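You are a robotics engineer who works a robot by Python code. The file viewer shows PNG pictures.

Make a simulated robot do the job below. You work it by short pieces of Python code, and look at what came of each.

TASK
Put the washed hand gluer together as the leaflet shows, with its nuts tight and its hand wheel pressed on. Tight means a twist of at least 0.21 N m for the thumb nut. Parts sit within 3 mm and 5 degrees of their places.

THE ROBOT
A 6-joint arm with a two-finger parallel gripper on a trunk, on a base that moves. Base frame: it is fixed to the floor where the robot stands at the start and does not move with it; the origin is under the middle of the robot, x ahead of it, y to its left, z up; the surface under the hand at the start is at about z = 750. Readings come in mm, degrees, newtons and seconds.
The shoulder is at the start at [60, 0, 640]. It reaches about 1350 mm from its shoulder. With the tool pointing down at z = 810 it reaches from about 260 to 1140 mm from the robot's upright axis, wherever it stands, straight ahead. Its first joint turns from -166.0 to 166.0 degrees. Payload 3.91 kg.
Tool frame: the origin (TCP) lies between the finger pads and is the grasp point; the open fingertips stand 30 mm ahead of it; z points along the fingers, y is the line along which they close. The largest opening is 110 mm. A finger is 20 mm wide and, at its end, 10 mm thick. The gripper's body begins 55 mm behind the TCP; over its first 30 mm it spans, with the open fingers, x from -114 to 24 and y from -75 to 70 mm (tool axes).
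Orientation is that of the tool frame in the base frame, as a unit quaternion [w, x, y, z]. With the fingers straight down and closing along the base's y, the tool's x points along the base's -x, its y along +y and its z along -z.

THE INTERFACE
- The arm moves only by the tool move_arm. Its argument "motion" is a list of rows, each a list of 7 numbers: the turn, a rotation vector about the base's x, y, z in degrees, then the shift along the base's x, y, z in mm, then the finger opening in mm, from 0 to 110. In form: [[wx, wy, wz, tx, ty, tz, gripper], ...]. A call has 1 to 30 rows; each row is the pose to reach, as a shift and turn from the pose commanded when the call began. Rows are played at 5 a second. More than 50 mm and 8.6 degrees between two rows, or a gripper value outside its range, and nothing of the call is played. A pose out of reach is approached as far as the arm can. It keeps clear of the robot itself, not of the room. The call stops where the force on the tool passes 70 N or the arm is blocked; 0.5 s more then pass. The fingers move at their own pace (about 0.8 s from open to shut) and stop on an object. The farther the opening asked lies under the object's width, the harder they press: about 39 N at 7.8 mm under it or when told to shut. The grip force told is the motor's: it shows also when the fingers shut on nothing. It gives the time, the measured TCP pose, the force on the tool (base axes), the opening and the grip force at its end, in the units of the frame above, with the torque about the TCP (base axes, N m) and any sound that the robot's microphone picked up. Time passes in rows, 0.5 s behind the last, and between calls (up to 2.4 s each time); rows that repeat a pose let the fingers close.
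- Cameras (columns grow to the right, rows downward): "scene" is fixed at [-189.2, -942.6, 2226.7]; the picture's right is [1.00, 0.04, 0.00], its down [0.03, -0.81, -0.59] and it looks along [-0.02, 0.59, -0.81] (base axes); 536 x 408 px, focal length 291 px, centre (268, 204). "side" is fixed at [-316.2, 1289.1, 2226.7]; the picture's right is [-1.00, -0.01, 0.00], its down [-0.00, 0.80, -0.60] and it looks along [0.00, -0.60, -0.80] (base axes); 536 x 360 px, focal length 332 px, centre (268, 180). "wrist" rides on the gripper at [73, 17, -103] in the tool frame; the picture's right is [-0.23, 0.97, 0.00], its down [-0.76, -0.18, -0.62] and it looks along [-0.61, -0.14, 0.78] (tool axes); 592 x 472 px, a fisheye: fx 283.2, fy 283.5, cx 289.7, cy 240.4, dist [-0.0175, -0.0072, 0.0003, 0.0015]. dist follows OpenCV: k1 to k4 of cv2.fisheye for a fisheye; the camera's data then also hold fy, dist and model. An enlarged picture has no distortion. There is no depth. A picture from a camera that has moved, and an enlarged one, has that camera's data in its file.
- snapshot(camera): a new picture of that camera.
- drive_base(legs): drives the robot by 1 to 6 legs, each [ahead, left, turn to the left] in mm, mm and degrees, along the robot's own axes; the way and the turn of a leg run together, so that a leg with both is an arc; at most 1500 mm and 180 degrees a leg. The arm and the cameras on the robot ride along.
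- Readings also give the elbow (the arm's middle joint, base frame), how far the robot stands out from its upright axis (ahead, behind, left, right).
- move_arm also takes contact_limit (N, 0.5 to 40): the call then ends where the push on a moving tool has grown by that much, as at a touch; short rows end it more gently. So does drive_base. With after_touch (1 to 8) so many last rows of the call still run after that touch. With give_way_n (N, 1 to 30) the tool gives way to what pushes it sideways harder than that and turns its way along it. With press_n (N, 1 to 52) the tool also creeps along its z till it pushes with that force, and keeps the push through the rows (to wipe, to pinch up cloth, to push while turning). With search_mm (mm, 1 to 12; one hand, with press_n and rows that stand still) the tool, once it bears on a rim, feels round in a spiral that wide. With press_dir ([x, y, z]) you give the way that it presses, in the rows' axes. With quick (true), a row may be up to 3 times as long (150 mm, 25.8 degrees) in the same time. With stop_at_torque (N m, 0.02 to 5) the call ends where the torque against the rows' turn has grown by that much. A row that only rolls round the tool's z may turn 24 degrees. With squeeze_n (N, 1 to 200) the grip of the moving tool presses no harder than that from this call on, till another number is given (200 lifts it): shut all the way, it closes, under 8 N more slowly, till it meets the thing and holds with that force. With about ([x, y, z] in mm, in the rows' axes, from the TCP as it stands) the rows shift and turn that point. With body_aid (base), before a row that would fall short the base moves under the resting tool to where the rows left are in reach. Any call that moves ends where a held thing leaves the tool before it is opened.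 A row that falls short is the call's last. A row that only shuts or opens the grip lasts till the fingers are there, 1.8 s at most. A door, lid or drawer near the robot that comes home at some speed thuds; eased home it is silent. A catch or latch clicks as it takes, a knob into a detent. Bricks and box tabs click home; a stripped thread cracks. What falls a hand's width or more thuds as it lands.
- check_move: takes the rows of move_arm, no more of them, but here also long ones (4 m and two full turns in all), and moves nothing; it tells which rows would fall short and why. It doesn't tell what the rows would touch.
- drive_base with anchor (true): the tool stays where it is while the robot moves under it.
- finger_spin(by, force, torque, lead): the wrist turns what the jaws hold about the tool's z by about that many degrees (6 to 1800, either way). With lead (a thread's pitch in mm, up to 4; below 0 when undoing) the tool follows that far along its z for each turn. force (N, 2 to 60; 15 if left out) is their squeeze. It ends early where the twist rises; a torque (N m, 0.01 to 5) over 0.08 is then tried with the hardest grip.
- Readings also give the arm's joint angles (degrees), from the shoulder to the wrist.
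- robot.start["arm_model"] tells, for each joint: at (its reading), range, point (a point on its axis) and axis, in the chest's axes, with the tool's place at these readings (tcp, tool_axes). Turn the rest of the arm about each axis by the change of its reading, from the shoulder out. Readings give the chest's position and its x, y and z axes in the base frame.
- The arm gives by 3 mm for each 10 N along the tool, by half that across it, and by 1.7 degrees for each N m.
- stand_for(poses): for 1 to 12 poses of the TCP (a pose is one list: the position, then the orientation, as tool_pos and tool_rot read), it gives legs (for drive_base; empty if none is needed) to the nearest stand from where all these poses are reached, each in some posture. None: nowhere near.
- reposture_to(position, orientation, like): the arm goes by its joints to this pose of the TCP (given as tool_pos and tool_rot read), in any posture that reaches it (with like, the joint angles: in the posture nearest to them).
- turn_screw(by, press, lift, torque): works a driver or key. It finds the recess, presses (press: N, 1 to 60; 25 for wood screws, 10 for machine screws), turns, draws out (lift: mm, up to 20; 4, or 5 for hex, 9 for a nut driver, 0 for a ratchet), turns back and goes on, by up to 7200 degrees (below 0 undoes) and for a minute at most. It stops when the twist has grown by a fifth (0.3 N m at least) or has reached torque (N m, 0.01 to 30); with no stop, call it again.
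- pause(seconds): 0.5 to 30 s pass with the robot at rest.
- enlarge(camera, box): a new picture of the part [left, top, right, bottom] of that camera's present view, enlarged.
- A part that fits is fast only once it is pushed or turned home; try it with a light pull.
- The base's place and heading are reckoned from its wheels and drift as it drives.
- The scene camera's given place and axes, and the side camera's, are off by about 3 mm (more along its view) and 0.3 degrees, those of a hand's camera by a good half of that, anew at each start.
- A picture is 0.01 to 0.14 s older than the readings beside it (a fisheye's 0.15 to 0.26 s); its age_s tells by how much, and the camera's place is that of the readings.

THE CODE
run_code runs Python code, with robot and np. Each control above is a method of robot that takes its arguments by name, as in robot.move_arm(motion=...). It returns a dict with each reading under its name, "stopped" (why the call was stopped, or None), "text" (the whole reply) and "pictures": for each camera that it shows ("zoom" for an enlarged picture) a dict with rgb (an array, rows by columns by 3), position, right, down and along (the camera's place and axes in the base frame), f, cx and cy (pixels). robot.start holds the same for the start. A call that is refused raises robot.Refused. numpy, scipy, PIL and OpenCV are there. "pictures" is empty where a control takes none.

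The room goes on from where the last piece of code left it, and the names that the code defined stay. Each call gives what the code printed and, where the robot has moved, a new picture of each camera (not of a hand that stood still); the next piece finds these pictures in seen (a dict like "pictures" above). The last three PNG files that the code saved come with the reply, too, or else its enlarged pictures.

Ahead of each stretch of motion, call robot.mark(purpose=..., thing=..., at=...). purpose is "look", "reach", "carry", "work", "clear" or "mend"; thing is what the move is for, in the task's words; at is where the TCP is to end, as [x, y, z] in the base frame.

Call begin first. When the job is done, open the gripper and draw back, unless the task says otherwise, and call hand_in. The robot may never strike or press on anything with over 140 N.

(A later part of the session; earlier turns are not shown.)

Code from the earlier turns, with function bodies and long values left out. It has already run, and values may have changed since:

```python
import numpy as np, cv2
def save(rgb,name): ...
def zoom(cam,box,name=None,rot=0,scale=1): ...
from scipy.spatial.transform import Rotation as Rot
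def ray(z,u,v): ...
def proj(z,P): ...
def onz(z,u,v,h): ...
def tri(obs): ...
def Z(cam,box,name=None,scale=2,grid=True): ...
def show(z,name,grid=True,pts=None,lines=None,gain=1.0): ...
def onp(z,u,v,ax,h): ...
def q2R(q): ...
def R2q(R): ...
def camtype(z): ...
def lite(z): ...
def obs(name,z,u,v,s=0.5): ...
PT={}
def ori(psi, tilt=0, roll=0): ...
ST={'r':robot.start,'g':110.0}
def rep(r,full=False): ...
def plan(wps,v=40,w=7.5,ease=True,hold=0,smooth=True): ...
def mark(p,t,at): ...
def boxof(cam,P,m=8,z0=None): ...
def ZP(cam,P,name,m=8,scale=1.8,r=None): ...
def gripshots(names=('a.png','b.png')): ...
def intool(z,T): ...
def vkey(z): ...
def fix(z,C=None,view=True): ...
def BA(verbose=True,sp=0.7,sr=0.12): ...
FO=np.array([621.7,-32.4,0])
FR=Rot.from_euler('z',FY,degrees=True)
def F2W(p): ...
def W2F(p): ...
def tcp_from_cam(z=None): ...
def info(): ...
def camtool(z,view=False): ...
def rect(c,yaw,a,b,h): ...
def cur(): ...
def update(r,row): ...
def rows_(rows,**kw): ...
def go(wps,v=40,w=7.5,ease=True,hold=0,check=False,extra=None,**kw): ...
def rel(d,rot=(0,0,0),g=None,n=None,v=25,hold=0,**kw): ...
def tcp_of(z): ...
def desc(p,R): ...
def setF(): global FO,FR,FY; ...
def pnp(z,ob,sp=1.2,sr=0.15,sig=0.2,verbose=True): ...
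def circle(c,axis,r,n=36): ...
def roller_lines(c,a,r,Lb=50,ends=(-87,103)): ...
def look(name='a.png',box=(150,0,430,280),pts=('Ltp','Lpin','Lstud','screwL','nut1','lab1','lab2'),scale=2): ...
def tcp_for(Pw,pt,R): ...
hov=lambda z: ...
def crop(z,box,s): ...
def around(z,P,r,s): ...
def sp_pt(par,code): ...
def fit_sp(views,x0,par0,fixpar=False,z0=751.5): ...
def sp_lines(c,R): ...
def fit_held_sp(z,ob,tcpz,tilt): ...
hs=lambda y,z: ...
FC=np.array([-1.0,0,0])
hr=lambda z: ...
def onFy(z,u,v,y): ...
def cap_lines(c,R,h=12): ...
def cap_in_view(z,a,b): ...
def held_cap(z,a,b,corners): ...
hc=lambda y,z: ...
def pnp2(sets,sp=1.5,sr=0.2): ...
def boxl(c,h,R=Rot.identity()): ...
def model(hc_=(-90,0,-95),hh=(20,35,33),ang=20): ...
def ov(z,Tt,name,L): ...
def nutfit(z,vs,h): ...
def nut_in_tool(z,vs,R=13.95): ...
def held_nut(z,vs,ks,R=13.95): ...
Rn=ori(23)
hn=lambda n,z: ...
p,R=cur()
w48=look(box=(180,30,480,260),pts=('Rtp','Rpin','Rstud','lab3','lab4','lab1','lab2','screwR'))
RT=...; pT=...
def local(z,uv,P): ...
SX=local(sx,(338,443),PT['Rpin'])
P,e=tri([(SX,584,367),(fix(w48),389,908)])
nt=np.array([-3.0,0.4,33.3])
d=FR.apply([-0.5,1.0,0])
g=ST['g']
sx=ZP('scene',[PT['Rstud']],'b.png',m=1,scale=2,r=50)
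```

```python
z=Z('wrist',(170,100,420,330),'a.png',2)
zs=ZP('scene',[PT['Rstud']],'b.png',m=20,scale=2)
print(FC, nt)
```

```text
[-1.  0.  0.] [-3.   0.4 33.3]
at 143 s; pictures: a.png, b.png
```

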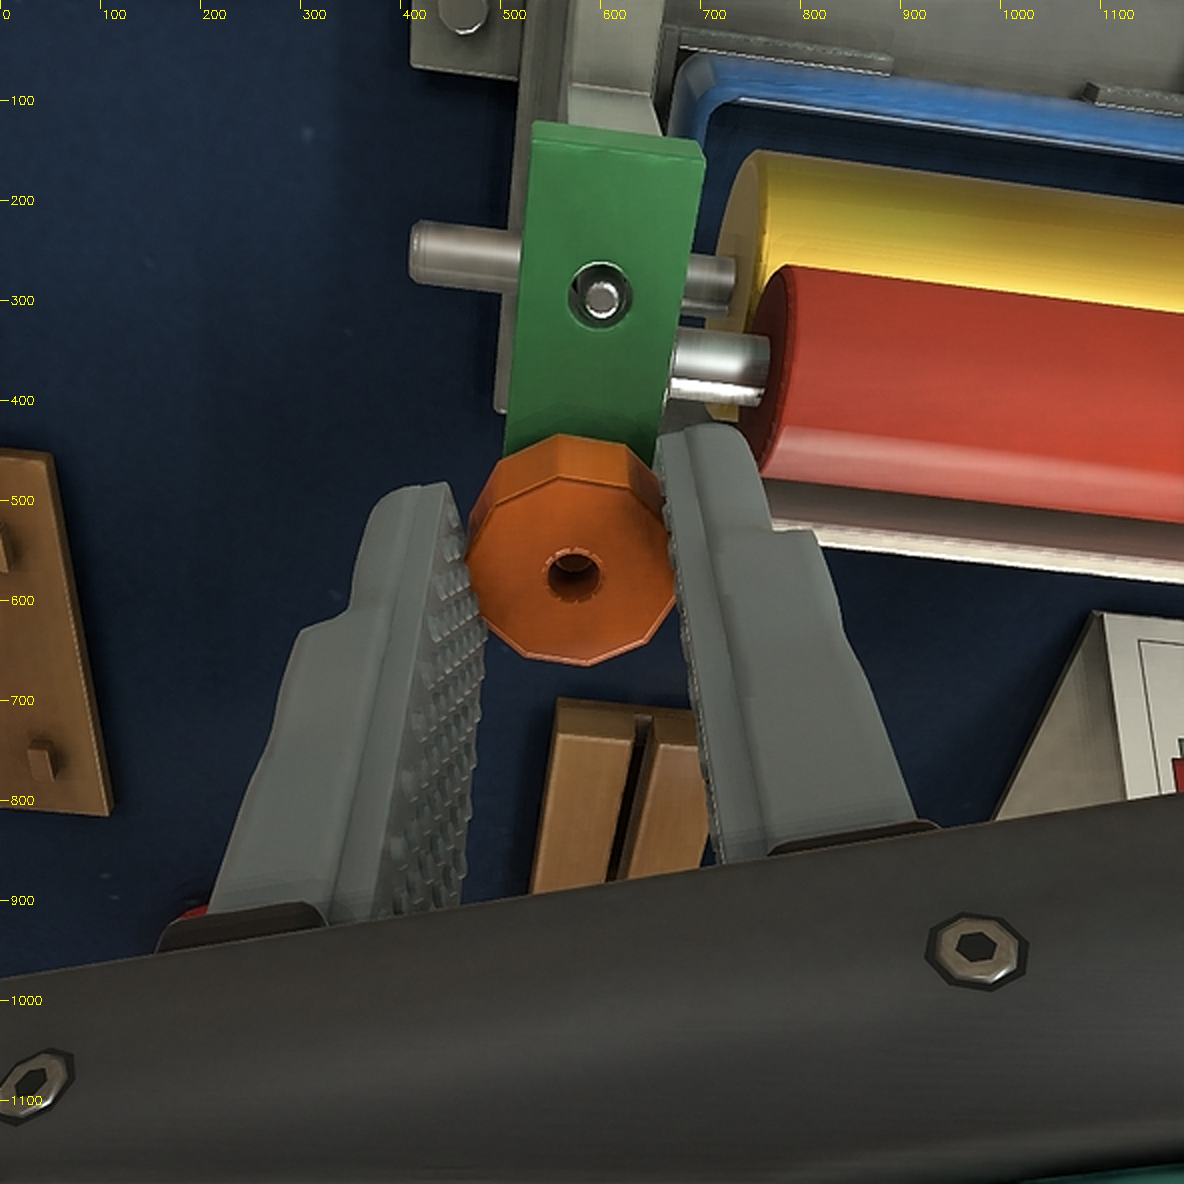

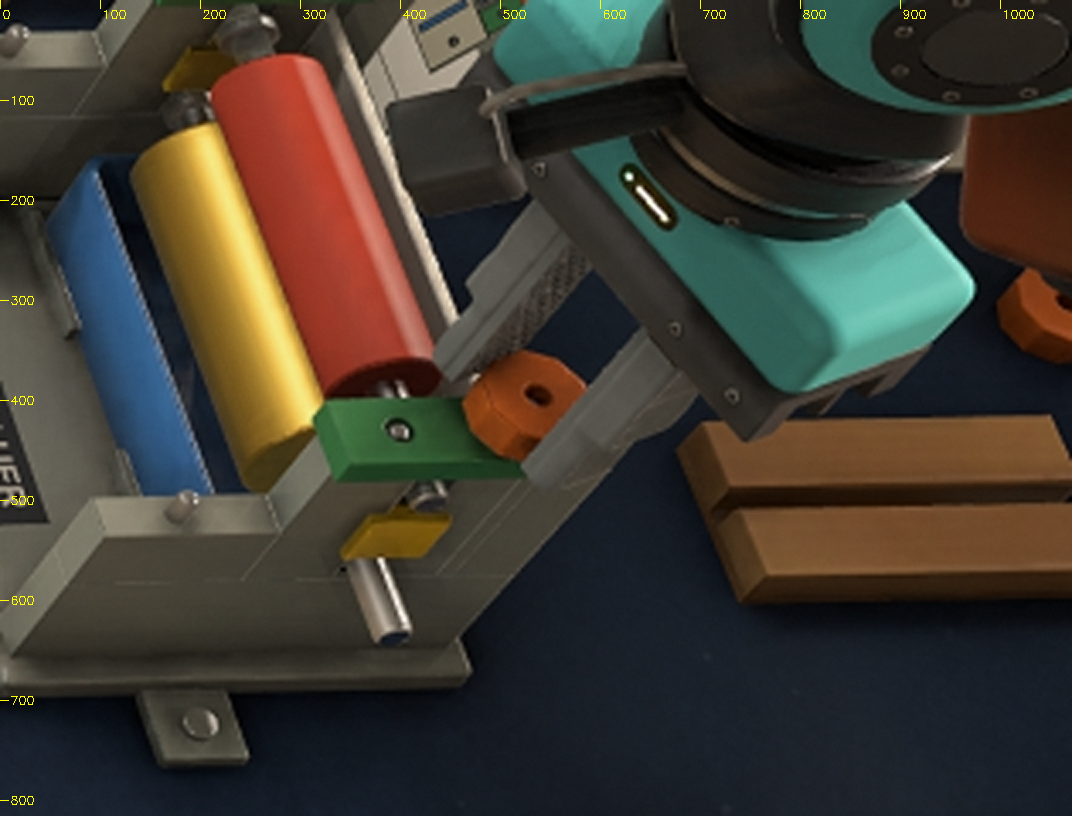

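```python
p,R=cur()
mark('work','right thumb nut',[641.5,-109.8,906])
r=rel([1.9,0.8,-0.3],g=33,n=2)
z0=Z('wrist',(170,100,420,330),'a.png',2)
r=robot.finger_spin(by=360,force=15,torque=0.28,lead=1.0); print(r['text'])
update(r,None); ST['g']=r['finger_gap']
z1=Z('wrist',(170,100,420,330),'b.png',2)
```

```text
stop: None | t 143.7 pos [ 641.5 -107.8  910.3] z [-0. -0. -1.] psi 23.2 F [-0.4, -0.3, 0.7] T [0.01, 0.03, 0.0] gap 33.4 gf 0.1 J [ 11.   0.   0. 106.  -0.  73. -34.]
    ["joints allow a turn about the tool's z of: [200.0, -130.0]"]
   meas-est [ 0.8  1.3 -0.1] [0.03 0.19 0.02]
   est [ 641.7 -109.2  910.4] F [ 14.3 -75.9 910.4]
clock: 162.4
tool_pos: [641.4, -109.7, 908.2]
tool_rot: [-0.001, 0.98, 0.201, 0.0]
ft_force: [0.3, 0.0, -0.2]
mean force: [-0.57, 0.21, -0.27]
ft_torque: [-0.01, 0.02, 0.0]
finger_gap: 40.1
gripper_force: 0.1
joint angles: [10.8, 0.6, 0.0, 106.4, 0.1, 72.9, 146.0]
elbow: [113.8, -7.8, 1233.3]
robot x, y, heading: [2.2, 0.5, 0.0]
stands out: [740.0, 305.0, 305.0, 305.0]
chest position: [61.5, -0.3, 639.5]
chest axes: [[1.0, 0.0, -0.003], [0.0, 1.0, 0.0004], [0.003, -0.0004, 1.0]]
fingers rolled: 360.0
strokes: 3
at 162 s; pictures: scene, wrist, side, a.png, b.png
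```

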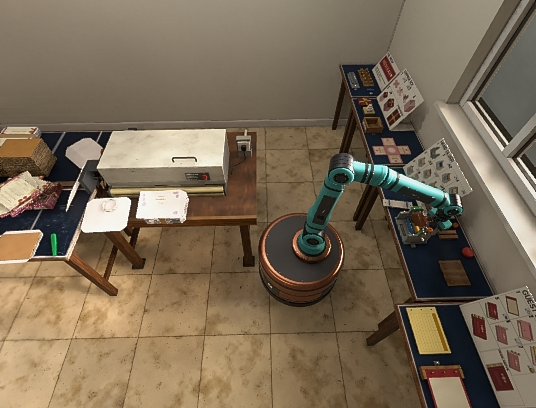

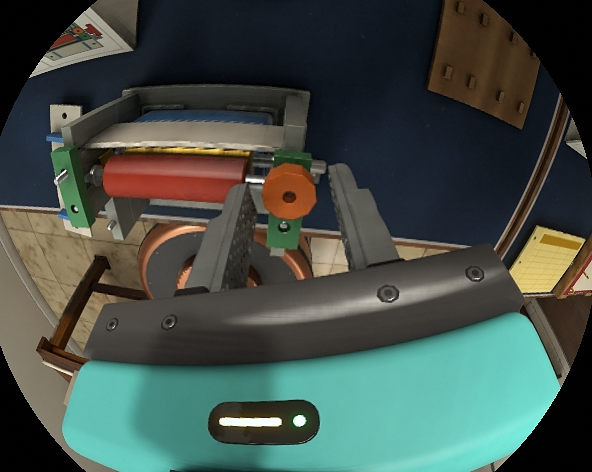

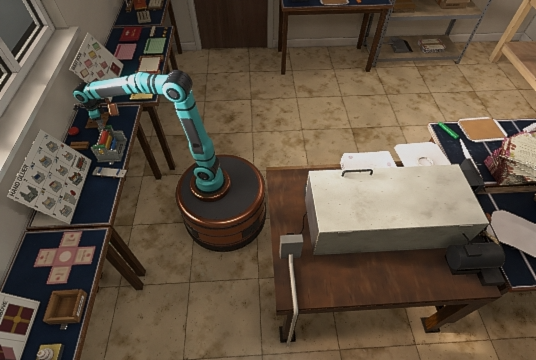

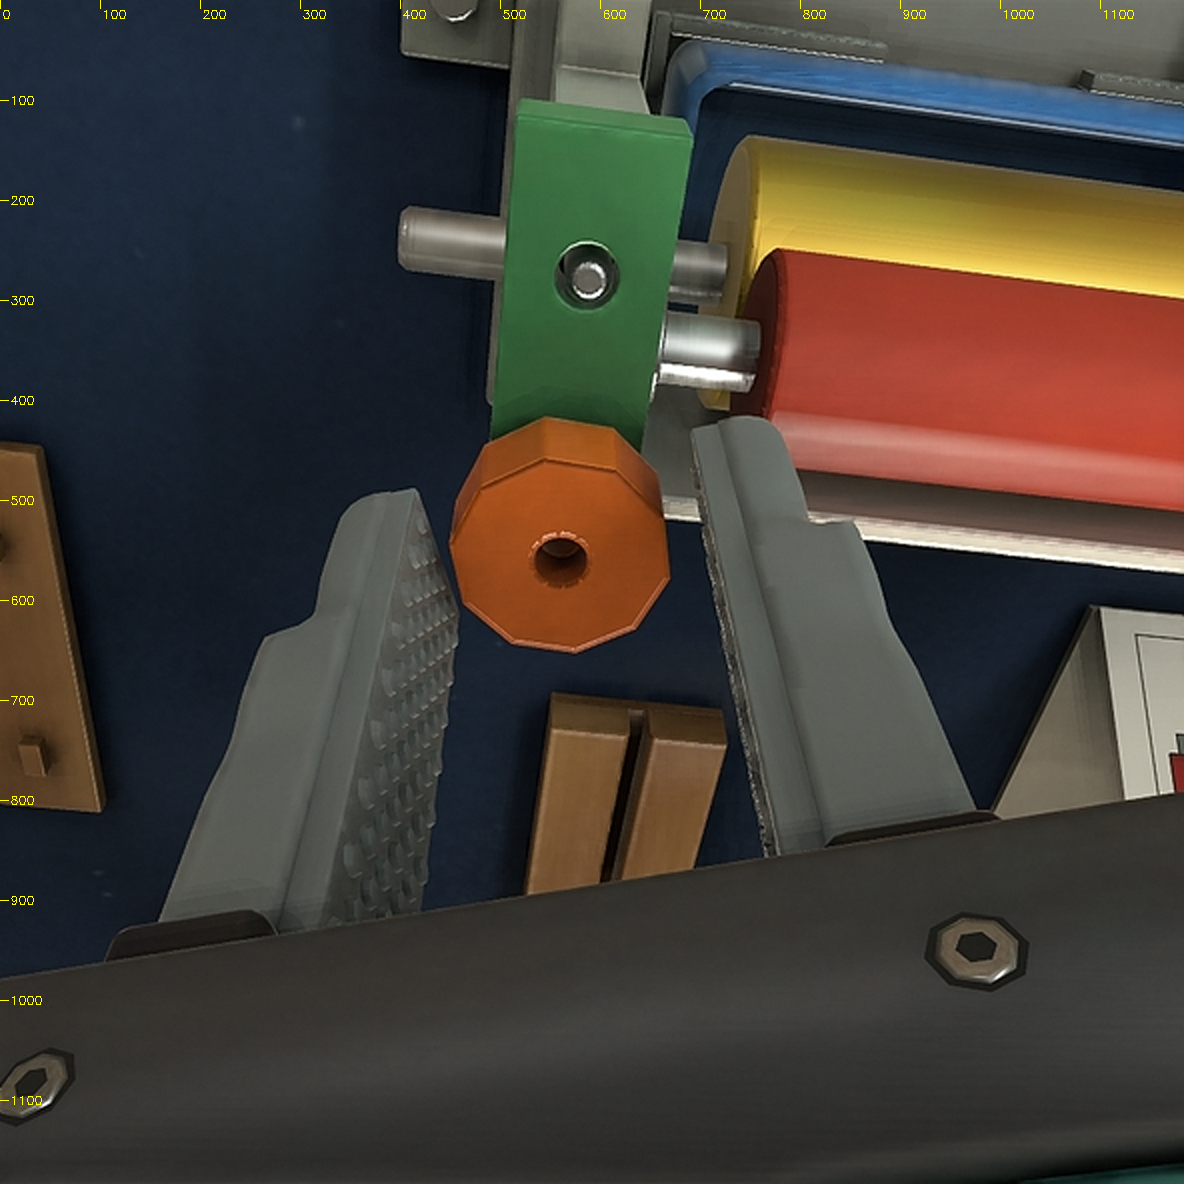

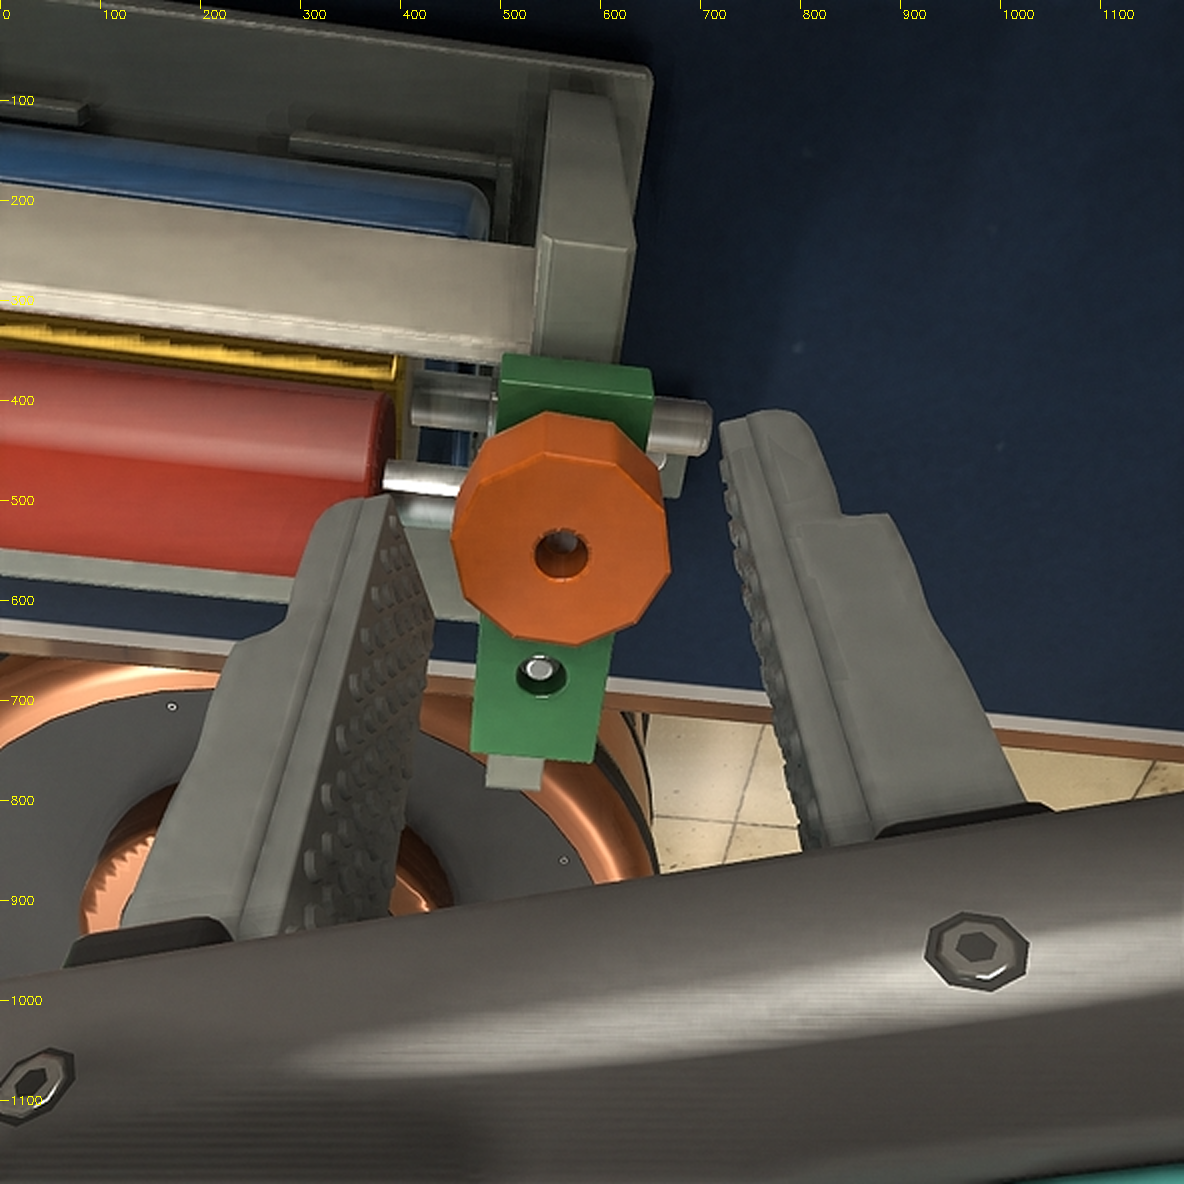

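```python
v0=[(546,457),(614,466),(658,510),(669,574),(638,630),(574,652),(506,640),(462,598),(451,543),(481,486)]
v1=[(547,452),(615,459),(660,504),(670,569),(639,624),(575,644),(508,634),(463,594),(452,537),(482,481)]
c0,_=nut_in_tool(z0,v0); c1,_=nut_in_tool(z1,v1)
for z in (z0,z1):
    p,R=tcp_of(z); print(p.round(1))
zs=ZP('scene',[PT['Rstud']],'a.png',m=12,scale=2)
zd=ZP('side',[PT['Rstud']],'b.png',m=12,scale=2)
```

```text
nut top in tool [ 0.59 -0.71 19.99] vertex angle 5.103024839903117
nut top in tool [ 0.87 -0.49 20.88] vertex angle 4.922779777849007
[ 642.7 -109.4  910.5]
[ 640.8 -110.6  909.8]
at 162 s; pictures: a.png, b.png
```

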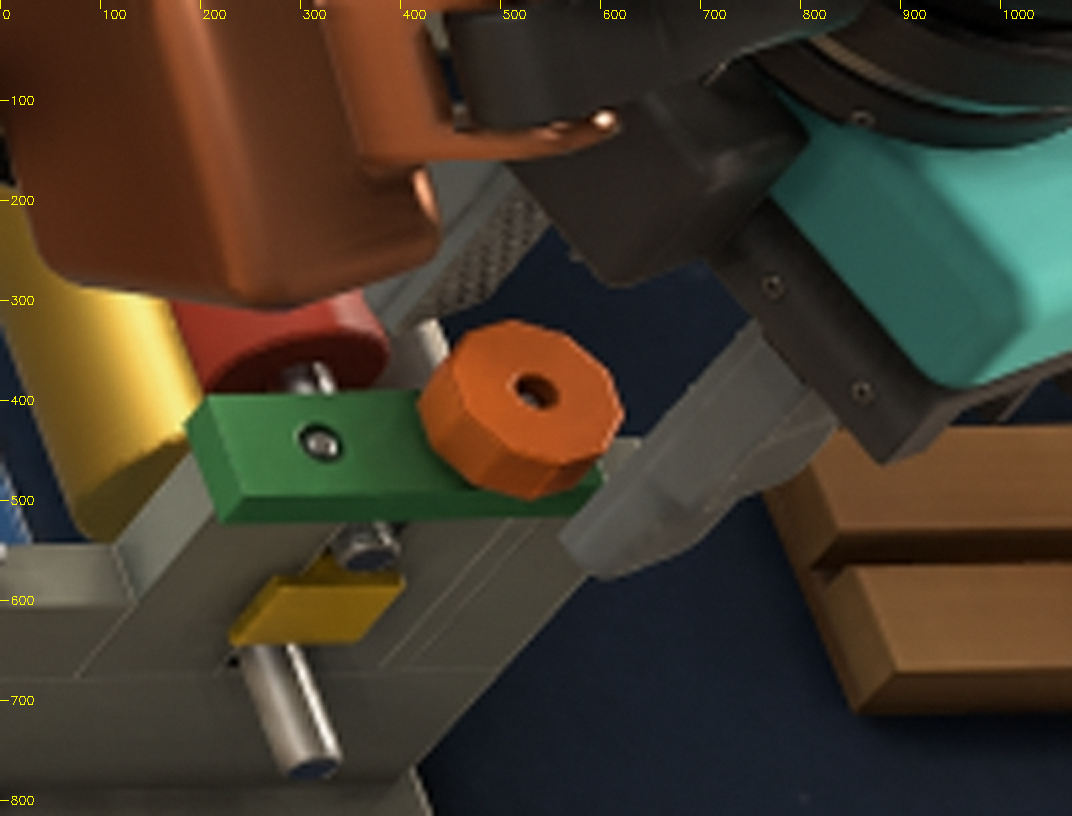

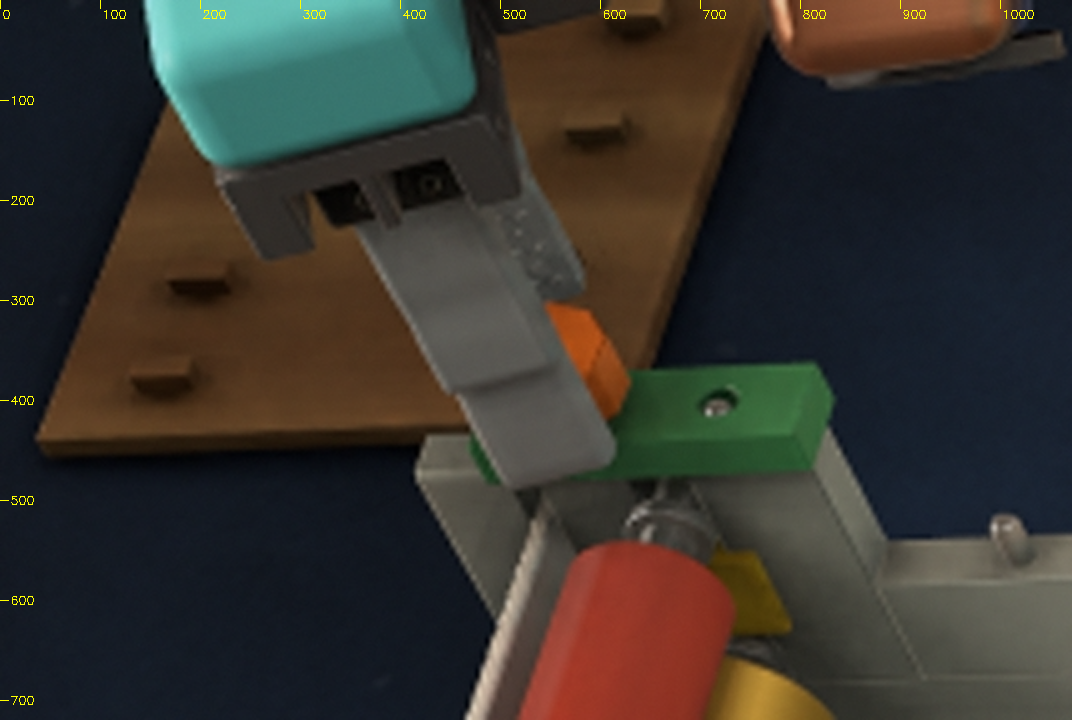

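```python
r=robot.finger_spin(by=1620,force=15,torque=0.28,lead=1.0); print(r['text'])
update(r,None); ST['g']=r['finger_gap']
z2=Z('wrist',(170,100,420,330),'b.png',2)
zs=ZP('scene',[PT['Rstud']],'a.png',m=12,scale=2)
```

```text
clock: 240.3
tool_pos: [641.1, -109.5, 905.6]
tool_rot: [0.007, 0.952, 0.305, -0.003]
ft_force: [-0.4, -0.1, 0.3]
mean force: [-0.03, 0.12, -0.09]
ft_torque: [0.02, 0.01, -0.02]
finger_gap: 39.4
gripper_force: 0.1
joint angles: [10.4, 0.5, 0.0, 106.9, -0.9, 72.4, 134.4]
elbow: [108.5, -11.7, 1232.2]
robot x, y, heading: [2.2, 0.5, 0.0]
stands out: [736.0, 305.0, 305.0, 305.0]
chest position: [61.5, -0.2, 639.5]
chest axes: [[1.0, 0.0, -0.003], [0.0, 1.0, 0.0004], [0.003, -0.0004, 1.0]]
fingers rolled: 1063.0
strokes: 8
stopped: the twist at the wrist rose to the torque asked for
at 240 s; pictures: scene, wrist, side, b.png, a.png
```

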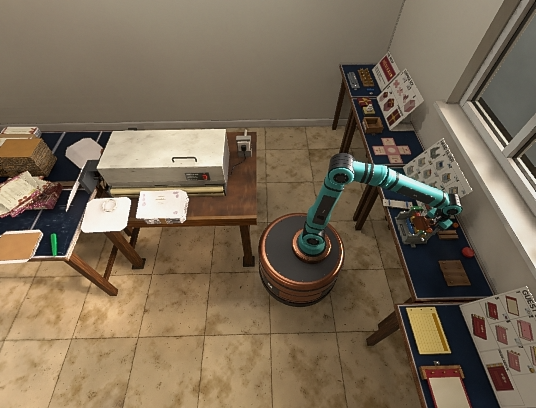

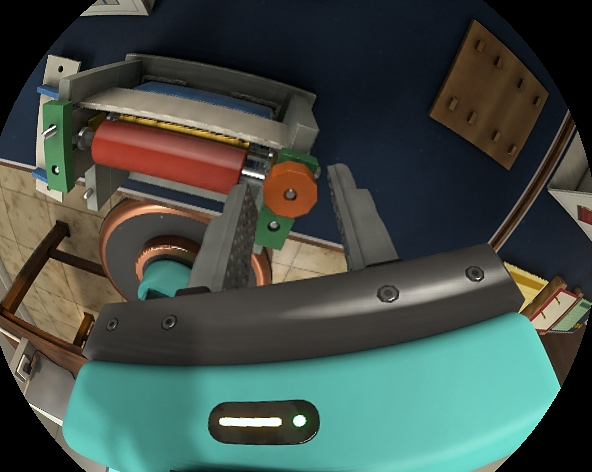

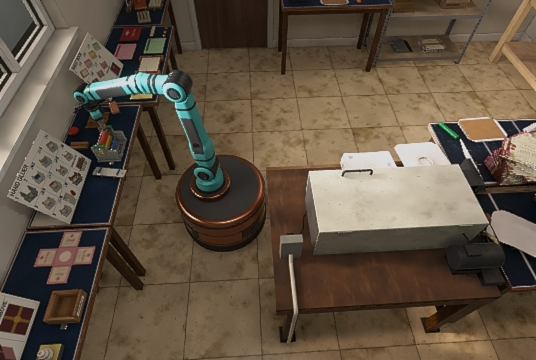

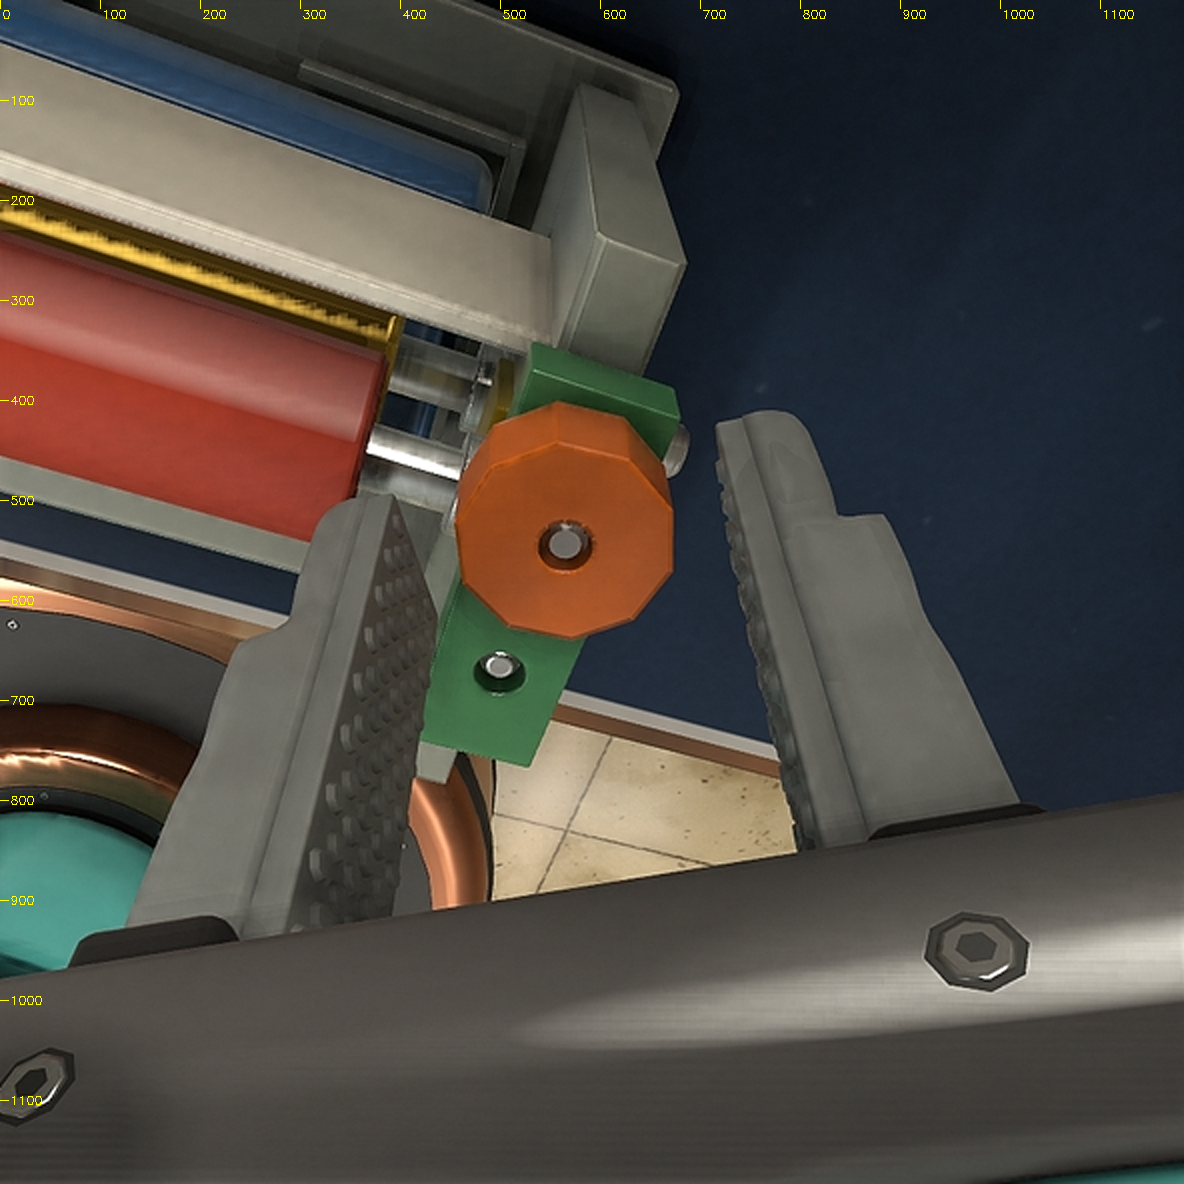

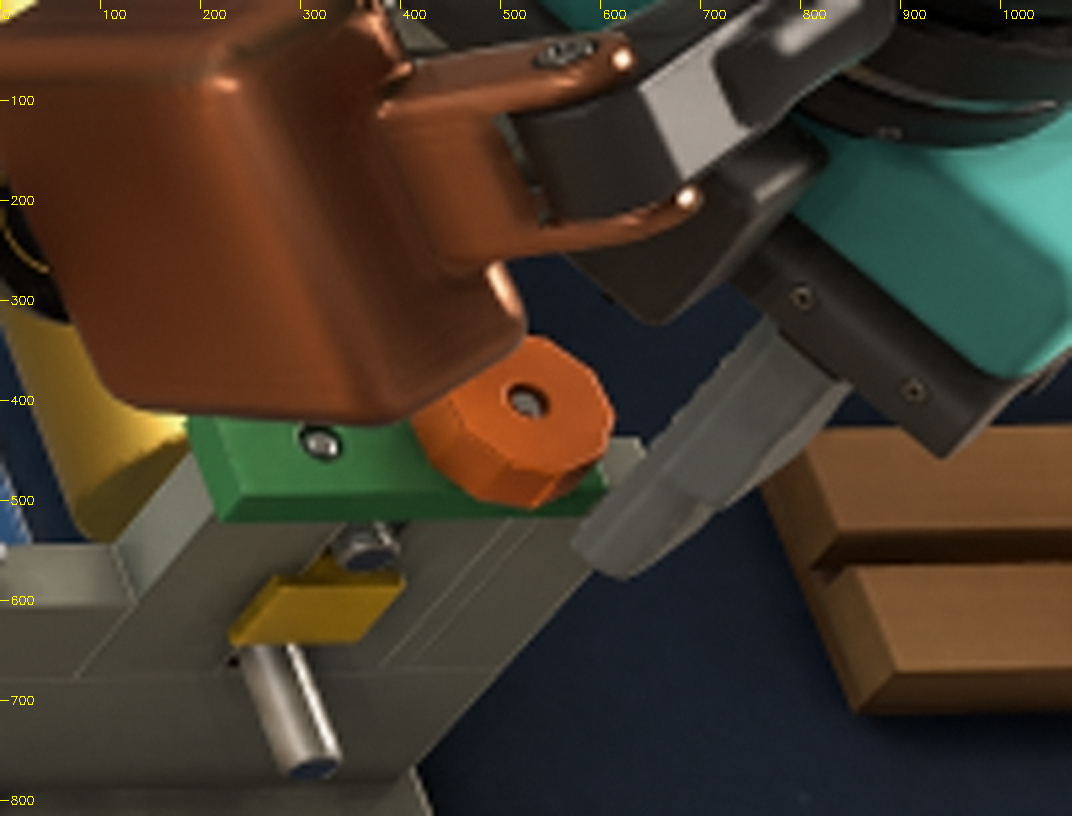

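```python
v2=[(560,442),(628,457),(668,505),(672,570),(636,622),(570,639),(503,624),(463,577),(457,519),(492,464)]
c2,_=nut_in_tool(z2,v2); p,R=tcp_of(z2); print(p, p+R.apply(c2)); print(cur()[0], desc(*cur()))
gs,gd=gripshots()
def boxl(lo,hi):
    import itertools
    L=[]
    for k in range(3):
        o=[i for i in range(3) if i!=k]
        for a,b in itertools.product((0,1),(0,1)):
            A=np.zeros(3);B=np.zeros(3); A[k]=lo[k];B[k]=hi[k]
            A[o[0]]=B[o[0]]=(lo,hi)[a][o[0]]; A[o[1]]=B[o[1]]=(lo,hi)[b][o[1]]; L.append(np.array([A,B]))
    return L
p,R=cur()
L=[p+R.apply(l) for l in boxl((-114,-75,-126),(-74,5,-55))]
show(fix(gs),'a.png',lines=L); show(fix(gd),'b.png',lines=L)
```

```text
nut top in tool [ 1.96  0.25 20.67] vertex angle 10.135258324500587
[ 640.25 -110.26  905.86] [ 641.98 -109.63  885.18]
[ 640.68 -109.88  905.73] W [ 640.7 -109.9  905.7] F [ 13.3 -76.5 905.7] zF(deg) [-0.11 -0.84] psiF -148.04
at 240 s; pictures: a.png, b.png
```

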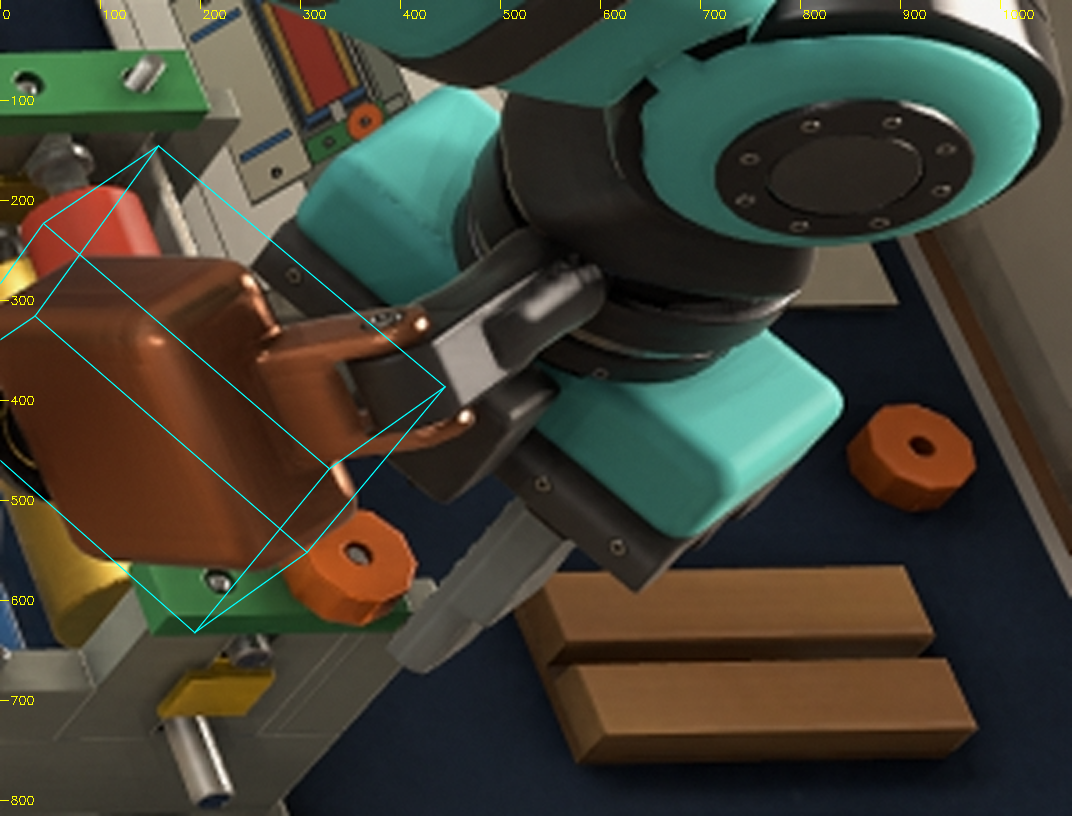

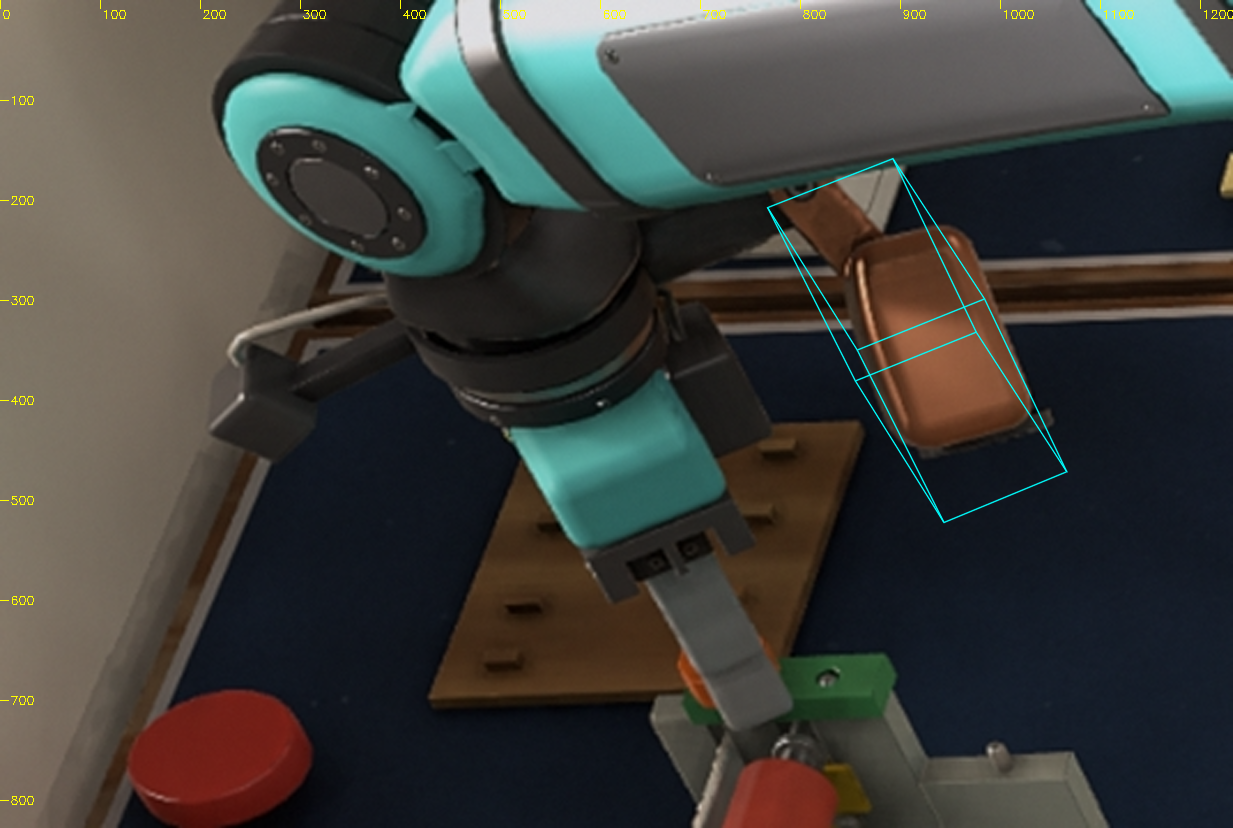

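```python
def boxpts(lo,hi,step=8):
    ax=[np.linspace(a,b,max(2,int(np.ceil((b-a)/step))+1)) for a,b in zip(lo,hi)]
    G=np.stack(np.meshgrid(*ax,indexing='ij'),-1).reshape(-1,3)
    m=((np.isclose(G,lo))|(np.isclose(G,hi))).any(1); return G[m]
def handpts(g):
    H={}
    H['finger']=np.concatenate([boxpts((-10,g/2,5),(10,g/2+10,30),4),boxpts((-10,-g/2-10,5),(10,-g/2,30),4),boxpts((-10,g/2,-55),(10,g/2+15,5),5),boxpts((-10,-g/2-15,-55),(10,-g/2,5),5)])
    H['body']=np.concatenate([boxpts((-24,-56,-100),(24,56,-55)),boxpts((-50,-25,-110),(-24,20,-62))])
    hb=boxpts((72,-29,-128),(113,29,-55)); H['housing']=Rot.from_euler('z',180+27,degrees=True).apply(hb)
    H['camera']=np.concatenate([boxpts((66,2,-130),(98,36,-96)),boxpts((30,2,-150),(80,25,-120))])
    t=np.linspace(0,2*np.pi,24); H['neck']=np.concatenate([np.stack([44*np.cos(t),44*np.sin(t),np.full(24,z)],1) for z in (-105,-125,-145,-165)])
    return H
def sdbox(P,lo,hi):
    lo=np.array(lo,float);hi=np.array(hi,float); q=np.maximum(lo-P,P-hi); return np.linalg.norm(np.maximum(q,0),axis=1)+np.minimum(q.max(1),0)
def sdboard(P):
    a=np.radians(60); u=(P[:,0]-87)*np.cos(a)+(P[:,2]-760)*np.sin(a); n=-(P[:,0]-87)*np.sin(a)+(P[:,2]-760)*np.cos(a)
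    return sdbox(np.stack([u,P[:,1],n],1),(-10,76,-6),(297,500,0))
ENV={'table':((-200,-450,700),(310,520,752)),'wall':((315,-900,0),(400,900,2000)),'sill':((255,-900,1050),(400,900,1080)),
 'wallL':((-31,68,750),(46,84,873)),'wallR':((-31,-84,750),(46,-68,873)),'stepL':((-78,70,750),(-29,82,830)),'stepR':((-78,-82,750),(-29,-70,830)),
 'nutR':((0.6,-90,873),(28.6,-62,885.5)),'studL':((11,73,873),(18,79,885)),'rollers':((-26,-70,760),(28,70,863)),'base':((-80,-88,750),(50,88,764)),
 'bladestand':((135,-65,750),(225,-15,768)),'axle':((-5,-103,806),(5,-82,816)),'wheel':((212,-187,750),(272,-127,781))}
def Ff(P): return FR.inv().apply(np.atleast_2d(P)-np.array([FO[0],FO[1],0]))
def clear(p,R,g,skip=(),extra=None):
    out=[]
    H=handpts(g)
    if extra is not None: H['held']=extra
    PP={k:(Ff(p+R.apply(v)),0) for k,v in H.items()}
    w=p+R.apply([0,0,-205.]); PP['wrist']=(Ff(w),58)
    sh=np.array([61.5,0,640.]); d=w-sh; L=np.linalg.norm(d); a,b=597.,548.; x=(L*L+a*a-b*b)/(2*L); h=np.sqrt(max(a*a-x*x,0)); u=d/L; n=np.array([0,0,1.])-u*u[2]; n/=np.linalg.norm(n); el=sh+u*x+n*h
    PP['forearm']=(Ff(w+np.outer(np.linspace(0,.6,25),el-w)),52)
    for k,(P,r_) in PP.items():
        for e,(lo,hi) in ENV.items():
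            if (k,e) in skip or e in skip: continue
            out.append((sdbox(P,lo,hi).min()-r_,k,e))
        out.append((sdboard(P).min()-r_,k,'board'))
    return sorted(out)
def sweep(wps,v=40,w=7.5,skip=(),extra=None,n=6):
    rows=plan(wps,v,w); p0,R0_=cur(); best={}
    for i,q in enumerate(rows):
        for d,k,e in clear(p0+np.array(q[3:6]),Rot.from_rotvec(np.radians(q[:3]))*R0_,q[6],skip,extra):
            if d<best.get((k,e),(1e9,))[0]: best[(k,e)]=(round(float(d),1),i)
    print(len(rows),'rows;',sorted([(v_,k) for k,v_ in best.items()])[:n])
print(FO, W2F(np.array([875,-175,780.])), Ff([875,-175,780.]))
Rg=ori(21.5,45); dirh=np.array([np.cos(np.radians(21.5)),np.sin(np.radians(21.5)),0])
pg=np.array([882.1,6.8,782.5])-14.1*dirh
print([(round(float(d),1),k,e) for d,k,e in clear(pg,Rg,42)[:10]])
ph=pg-Rg.apply([0,0,45.]); print(pg,ph)
p,R=cur()
wps=[(p+[0,0,28],ori(228,0),40),([700,-82,945],ori(300,5),40),([775,-45,905],ori(360,30),42),(ph,Rg,42)]
sweep(wps,w=8.2); go(wps,w=8.2,check=True)
```

```text
[622.7  -34.34   0.  ] [ 243.12 -155.99  780.  ] [[ 243.12 -155.99  780.  ]]
[(2.2, 'finger', 'table'), (19.5, 'housing', 'wall'), (22.3, 'camera', 'bladestand'), (23.6, 'finger', 'bladestand'), (26.7, 'body', 'board'), (29.1, 'camera', 'table'), (30.5, 'finger', 'wall'), (36.4, 'body', 'bladestand'), (36.9, 'forearm', 'nutR'), (36.9, 'wrist', 'wallR')]
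[868.98   1.63 782.5 ] [839.38 -10.03 814.32]
23 rows; [((0.7, 0), ('finger', 'nutR')), ((12.5, 0), ('finger', 'wallR')), ((16.5, 21), ('camera', 'rollers')), ((22.2, 21), ('body', 'board')), ((22.3, 0), ('finger', 'rollers')), ((23.6, 22), ('finger', 'bladestand'))]
23 every row is in reach
at 240 s; pictures: scene, wrist, side
```

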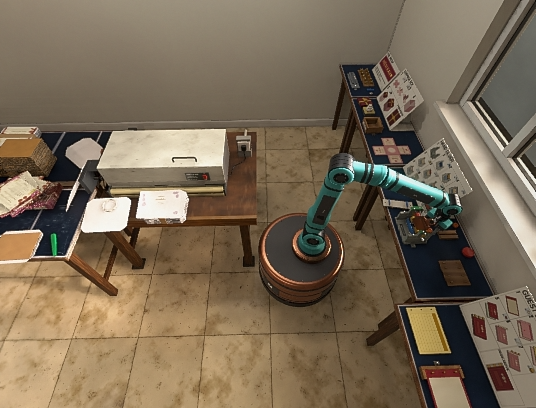

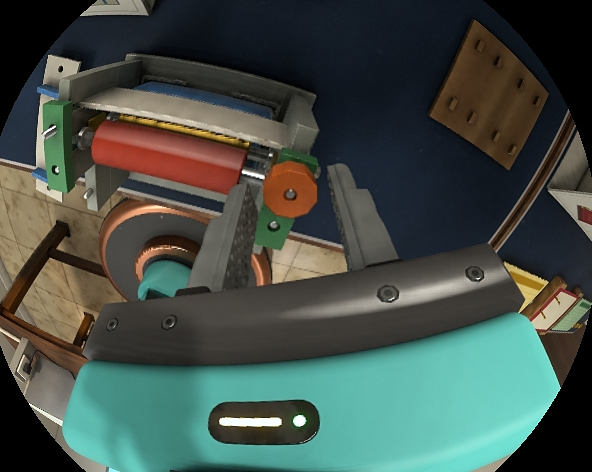

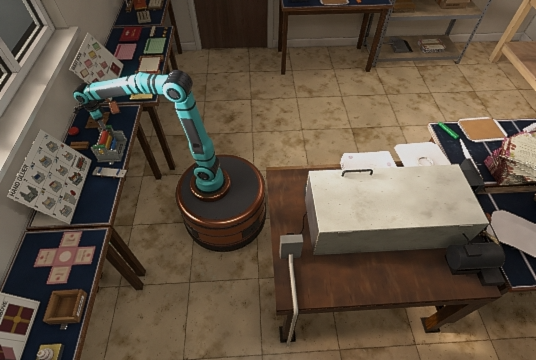

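```python
ph=pg+np.array([0,0,26.])-10*dirh
wps=[(p+[0,0,28],ori(226,0),40),([705,-82,945],ori(300,5),40),([795,-38,900],ori(362,30),42),(ph,Rg,42)]
sweep(wps,w=8.0)
mark('reach','second thumb nut',pg)
r=go(wps,w=8.0)
info()
w=Z('wrist',(170,100,420,330),None,2); show(fix(w),'a.png',lines=[circle(PT['nut2'],(0,0,1),14)])
s=ZP('scene',[PT['nut2']],None,m=14,scale=2); show(fix(s),'b.png',lines=[circle(PT['nut2'],(0,0,1),14)])
gs=ZP('scene',[PT['nut2'],PT['Lstud'],PT['Rstud'],[800,0,1000]],'c.png',m=5,scale=2)
```

```text
23 rows; [((1.9, 0), ('finger', 'nutR')), ((14.4, 0), ('finger', 'wallR')), ((19.9, 21), ('body', 'board')), ((24.2, 0), ('finger', 'rollers')), ((28.2, 22), ('finger', 'table')), ((29.0, 22), ('housing', 'wall'))]
stop: None | t 245.6 pos [858.2  -1.  809.8] z [ 0.66  0.26 -0.71] psi 21.8 F [-0.4, -0.1, 0.3] T [-0.02, -0.04, -0.03] gap 41.7 gf 0.1 J [  5.  12.   0. 110.  51.  24. -68.]
    ["joints allow a turn about the tool's z of: [240.0, -100.0]"]
   meas-est [-1.  -0.5  1.5] [0.15 0.01 0.3 ]
   est [859.2  -2.3 809.2] F [238.   17.4 809.2]
cam-derived tcp [859.2  -4.  810.2] F-frame [237.9  15.6 810.2] z [37.58 15.22] psi 21.85
at 246 s; pictures: scene, wrist, side, a.png, b.png, c.png
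```

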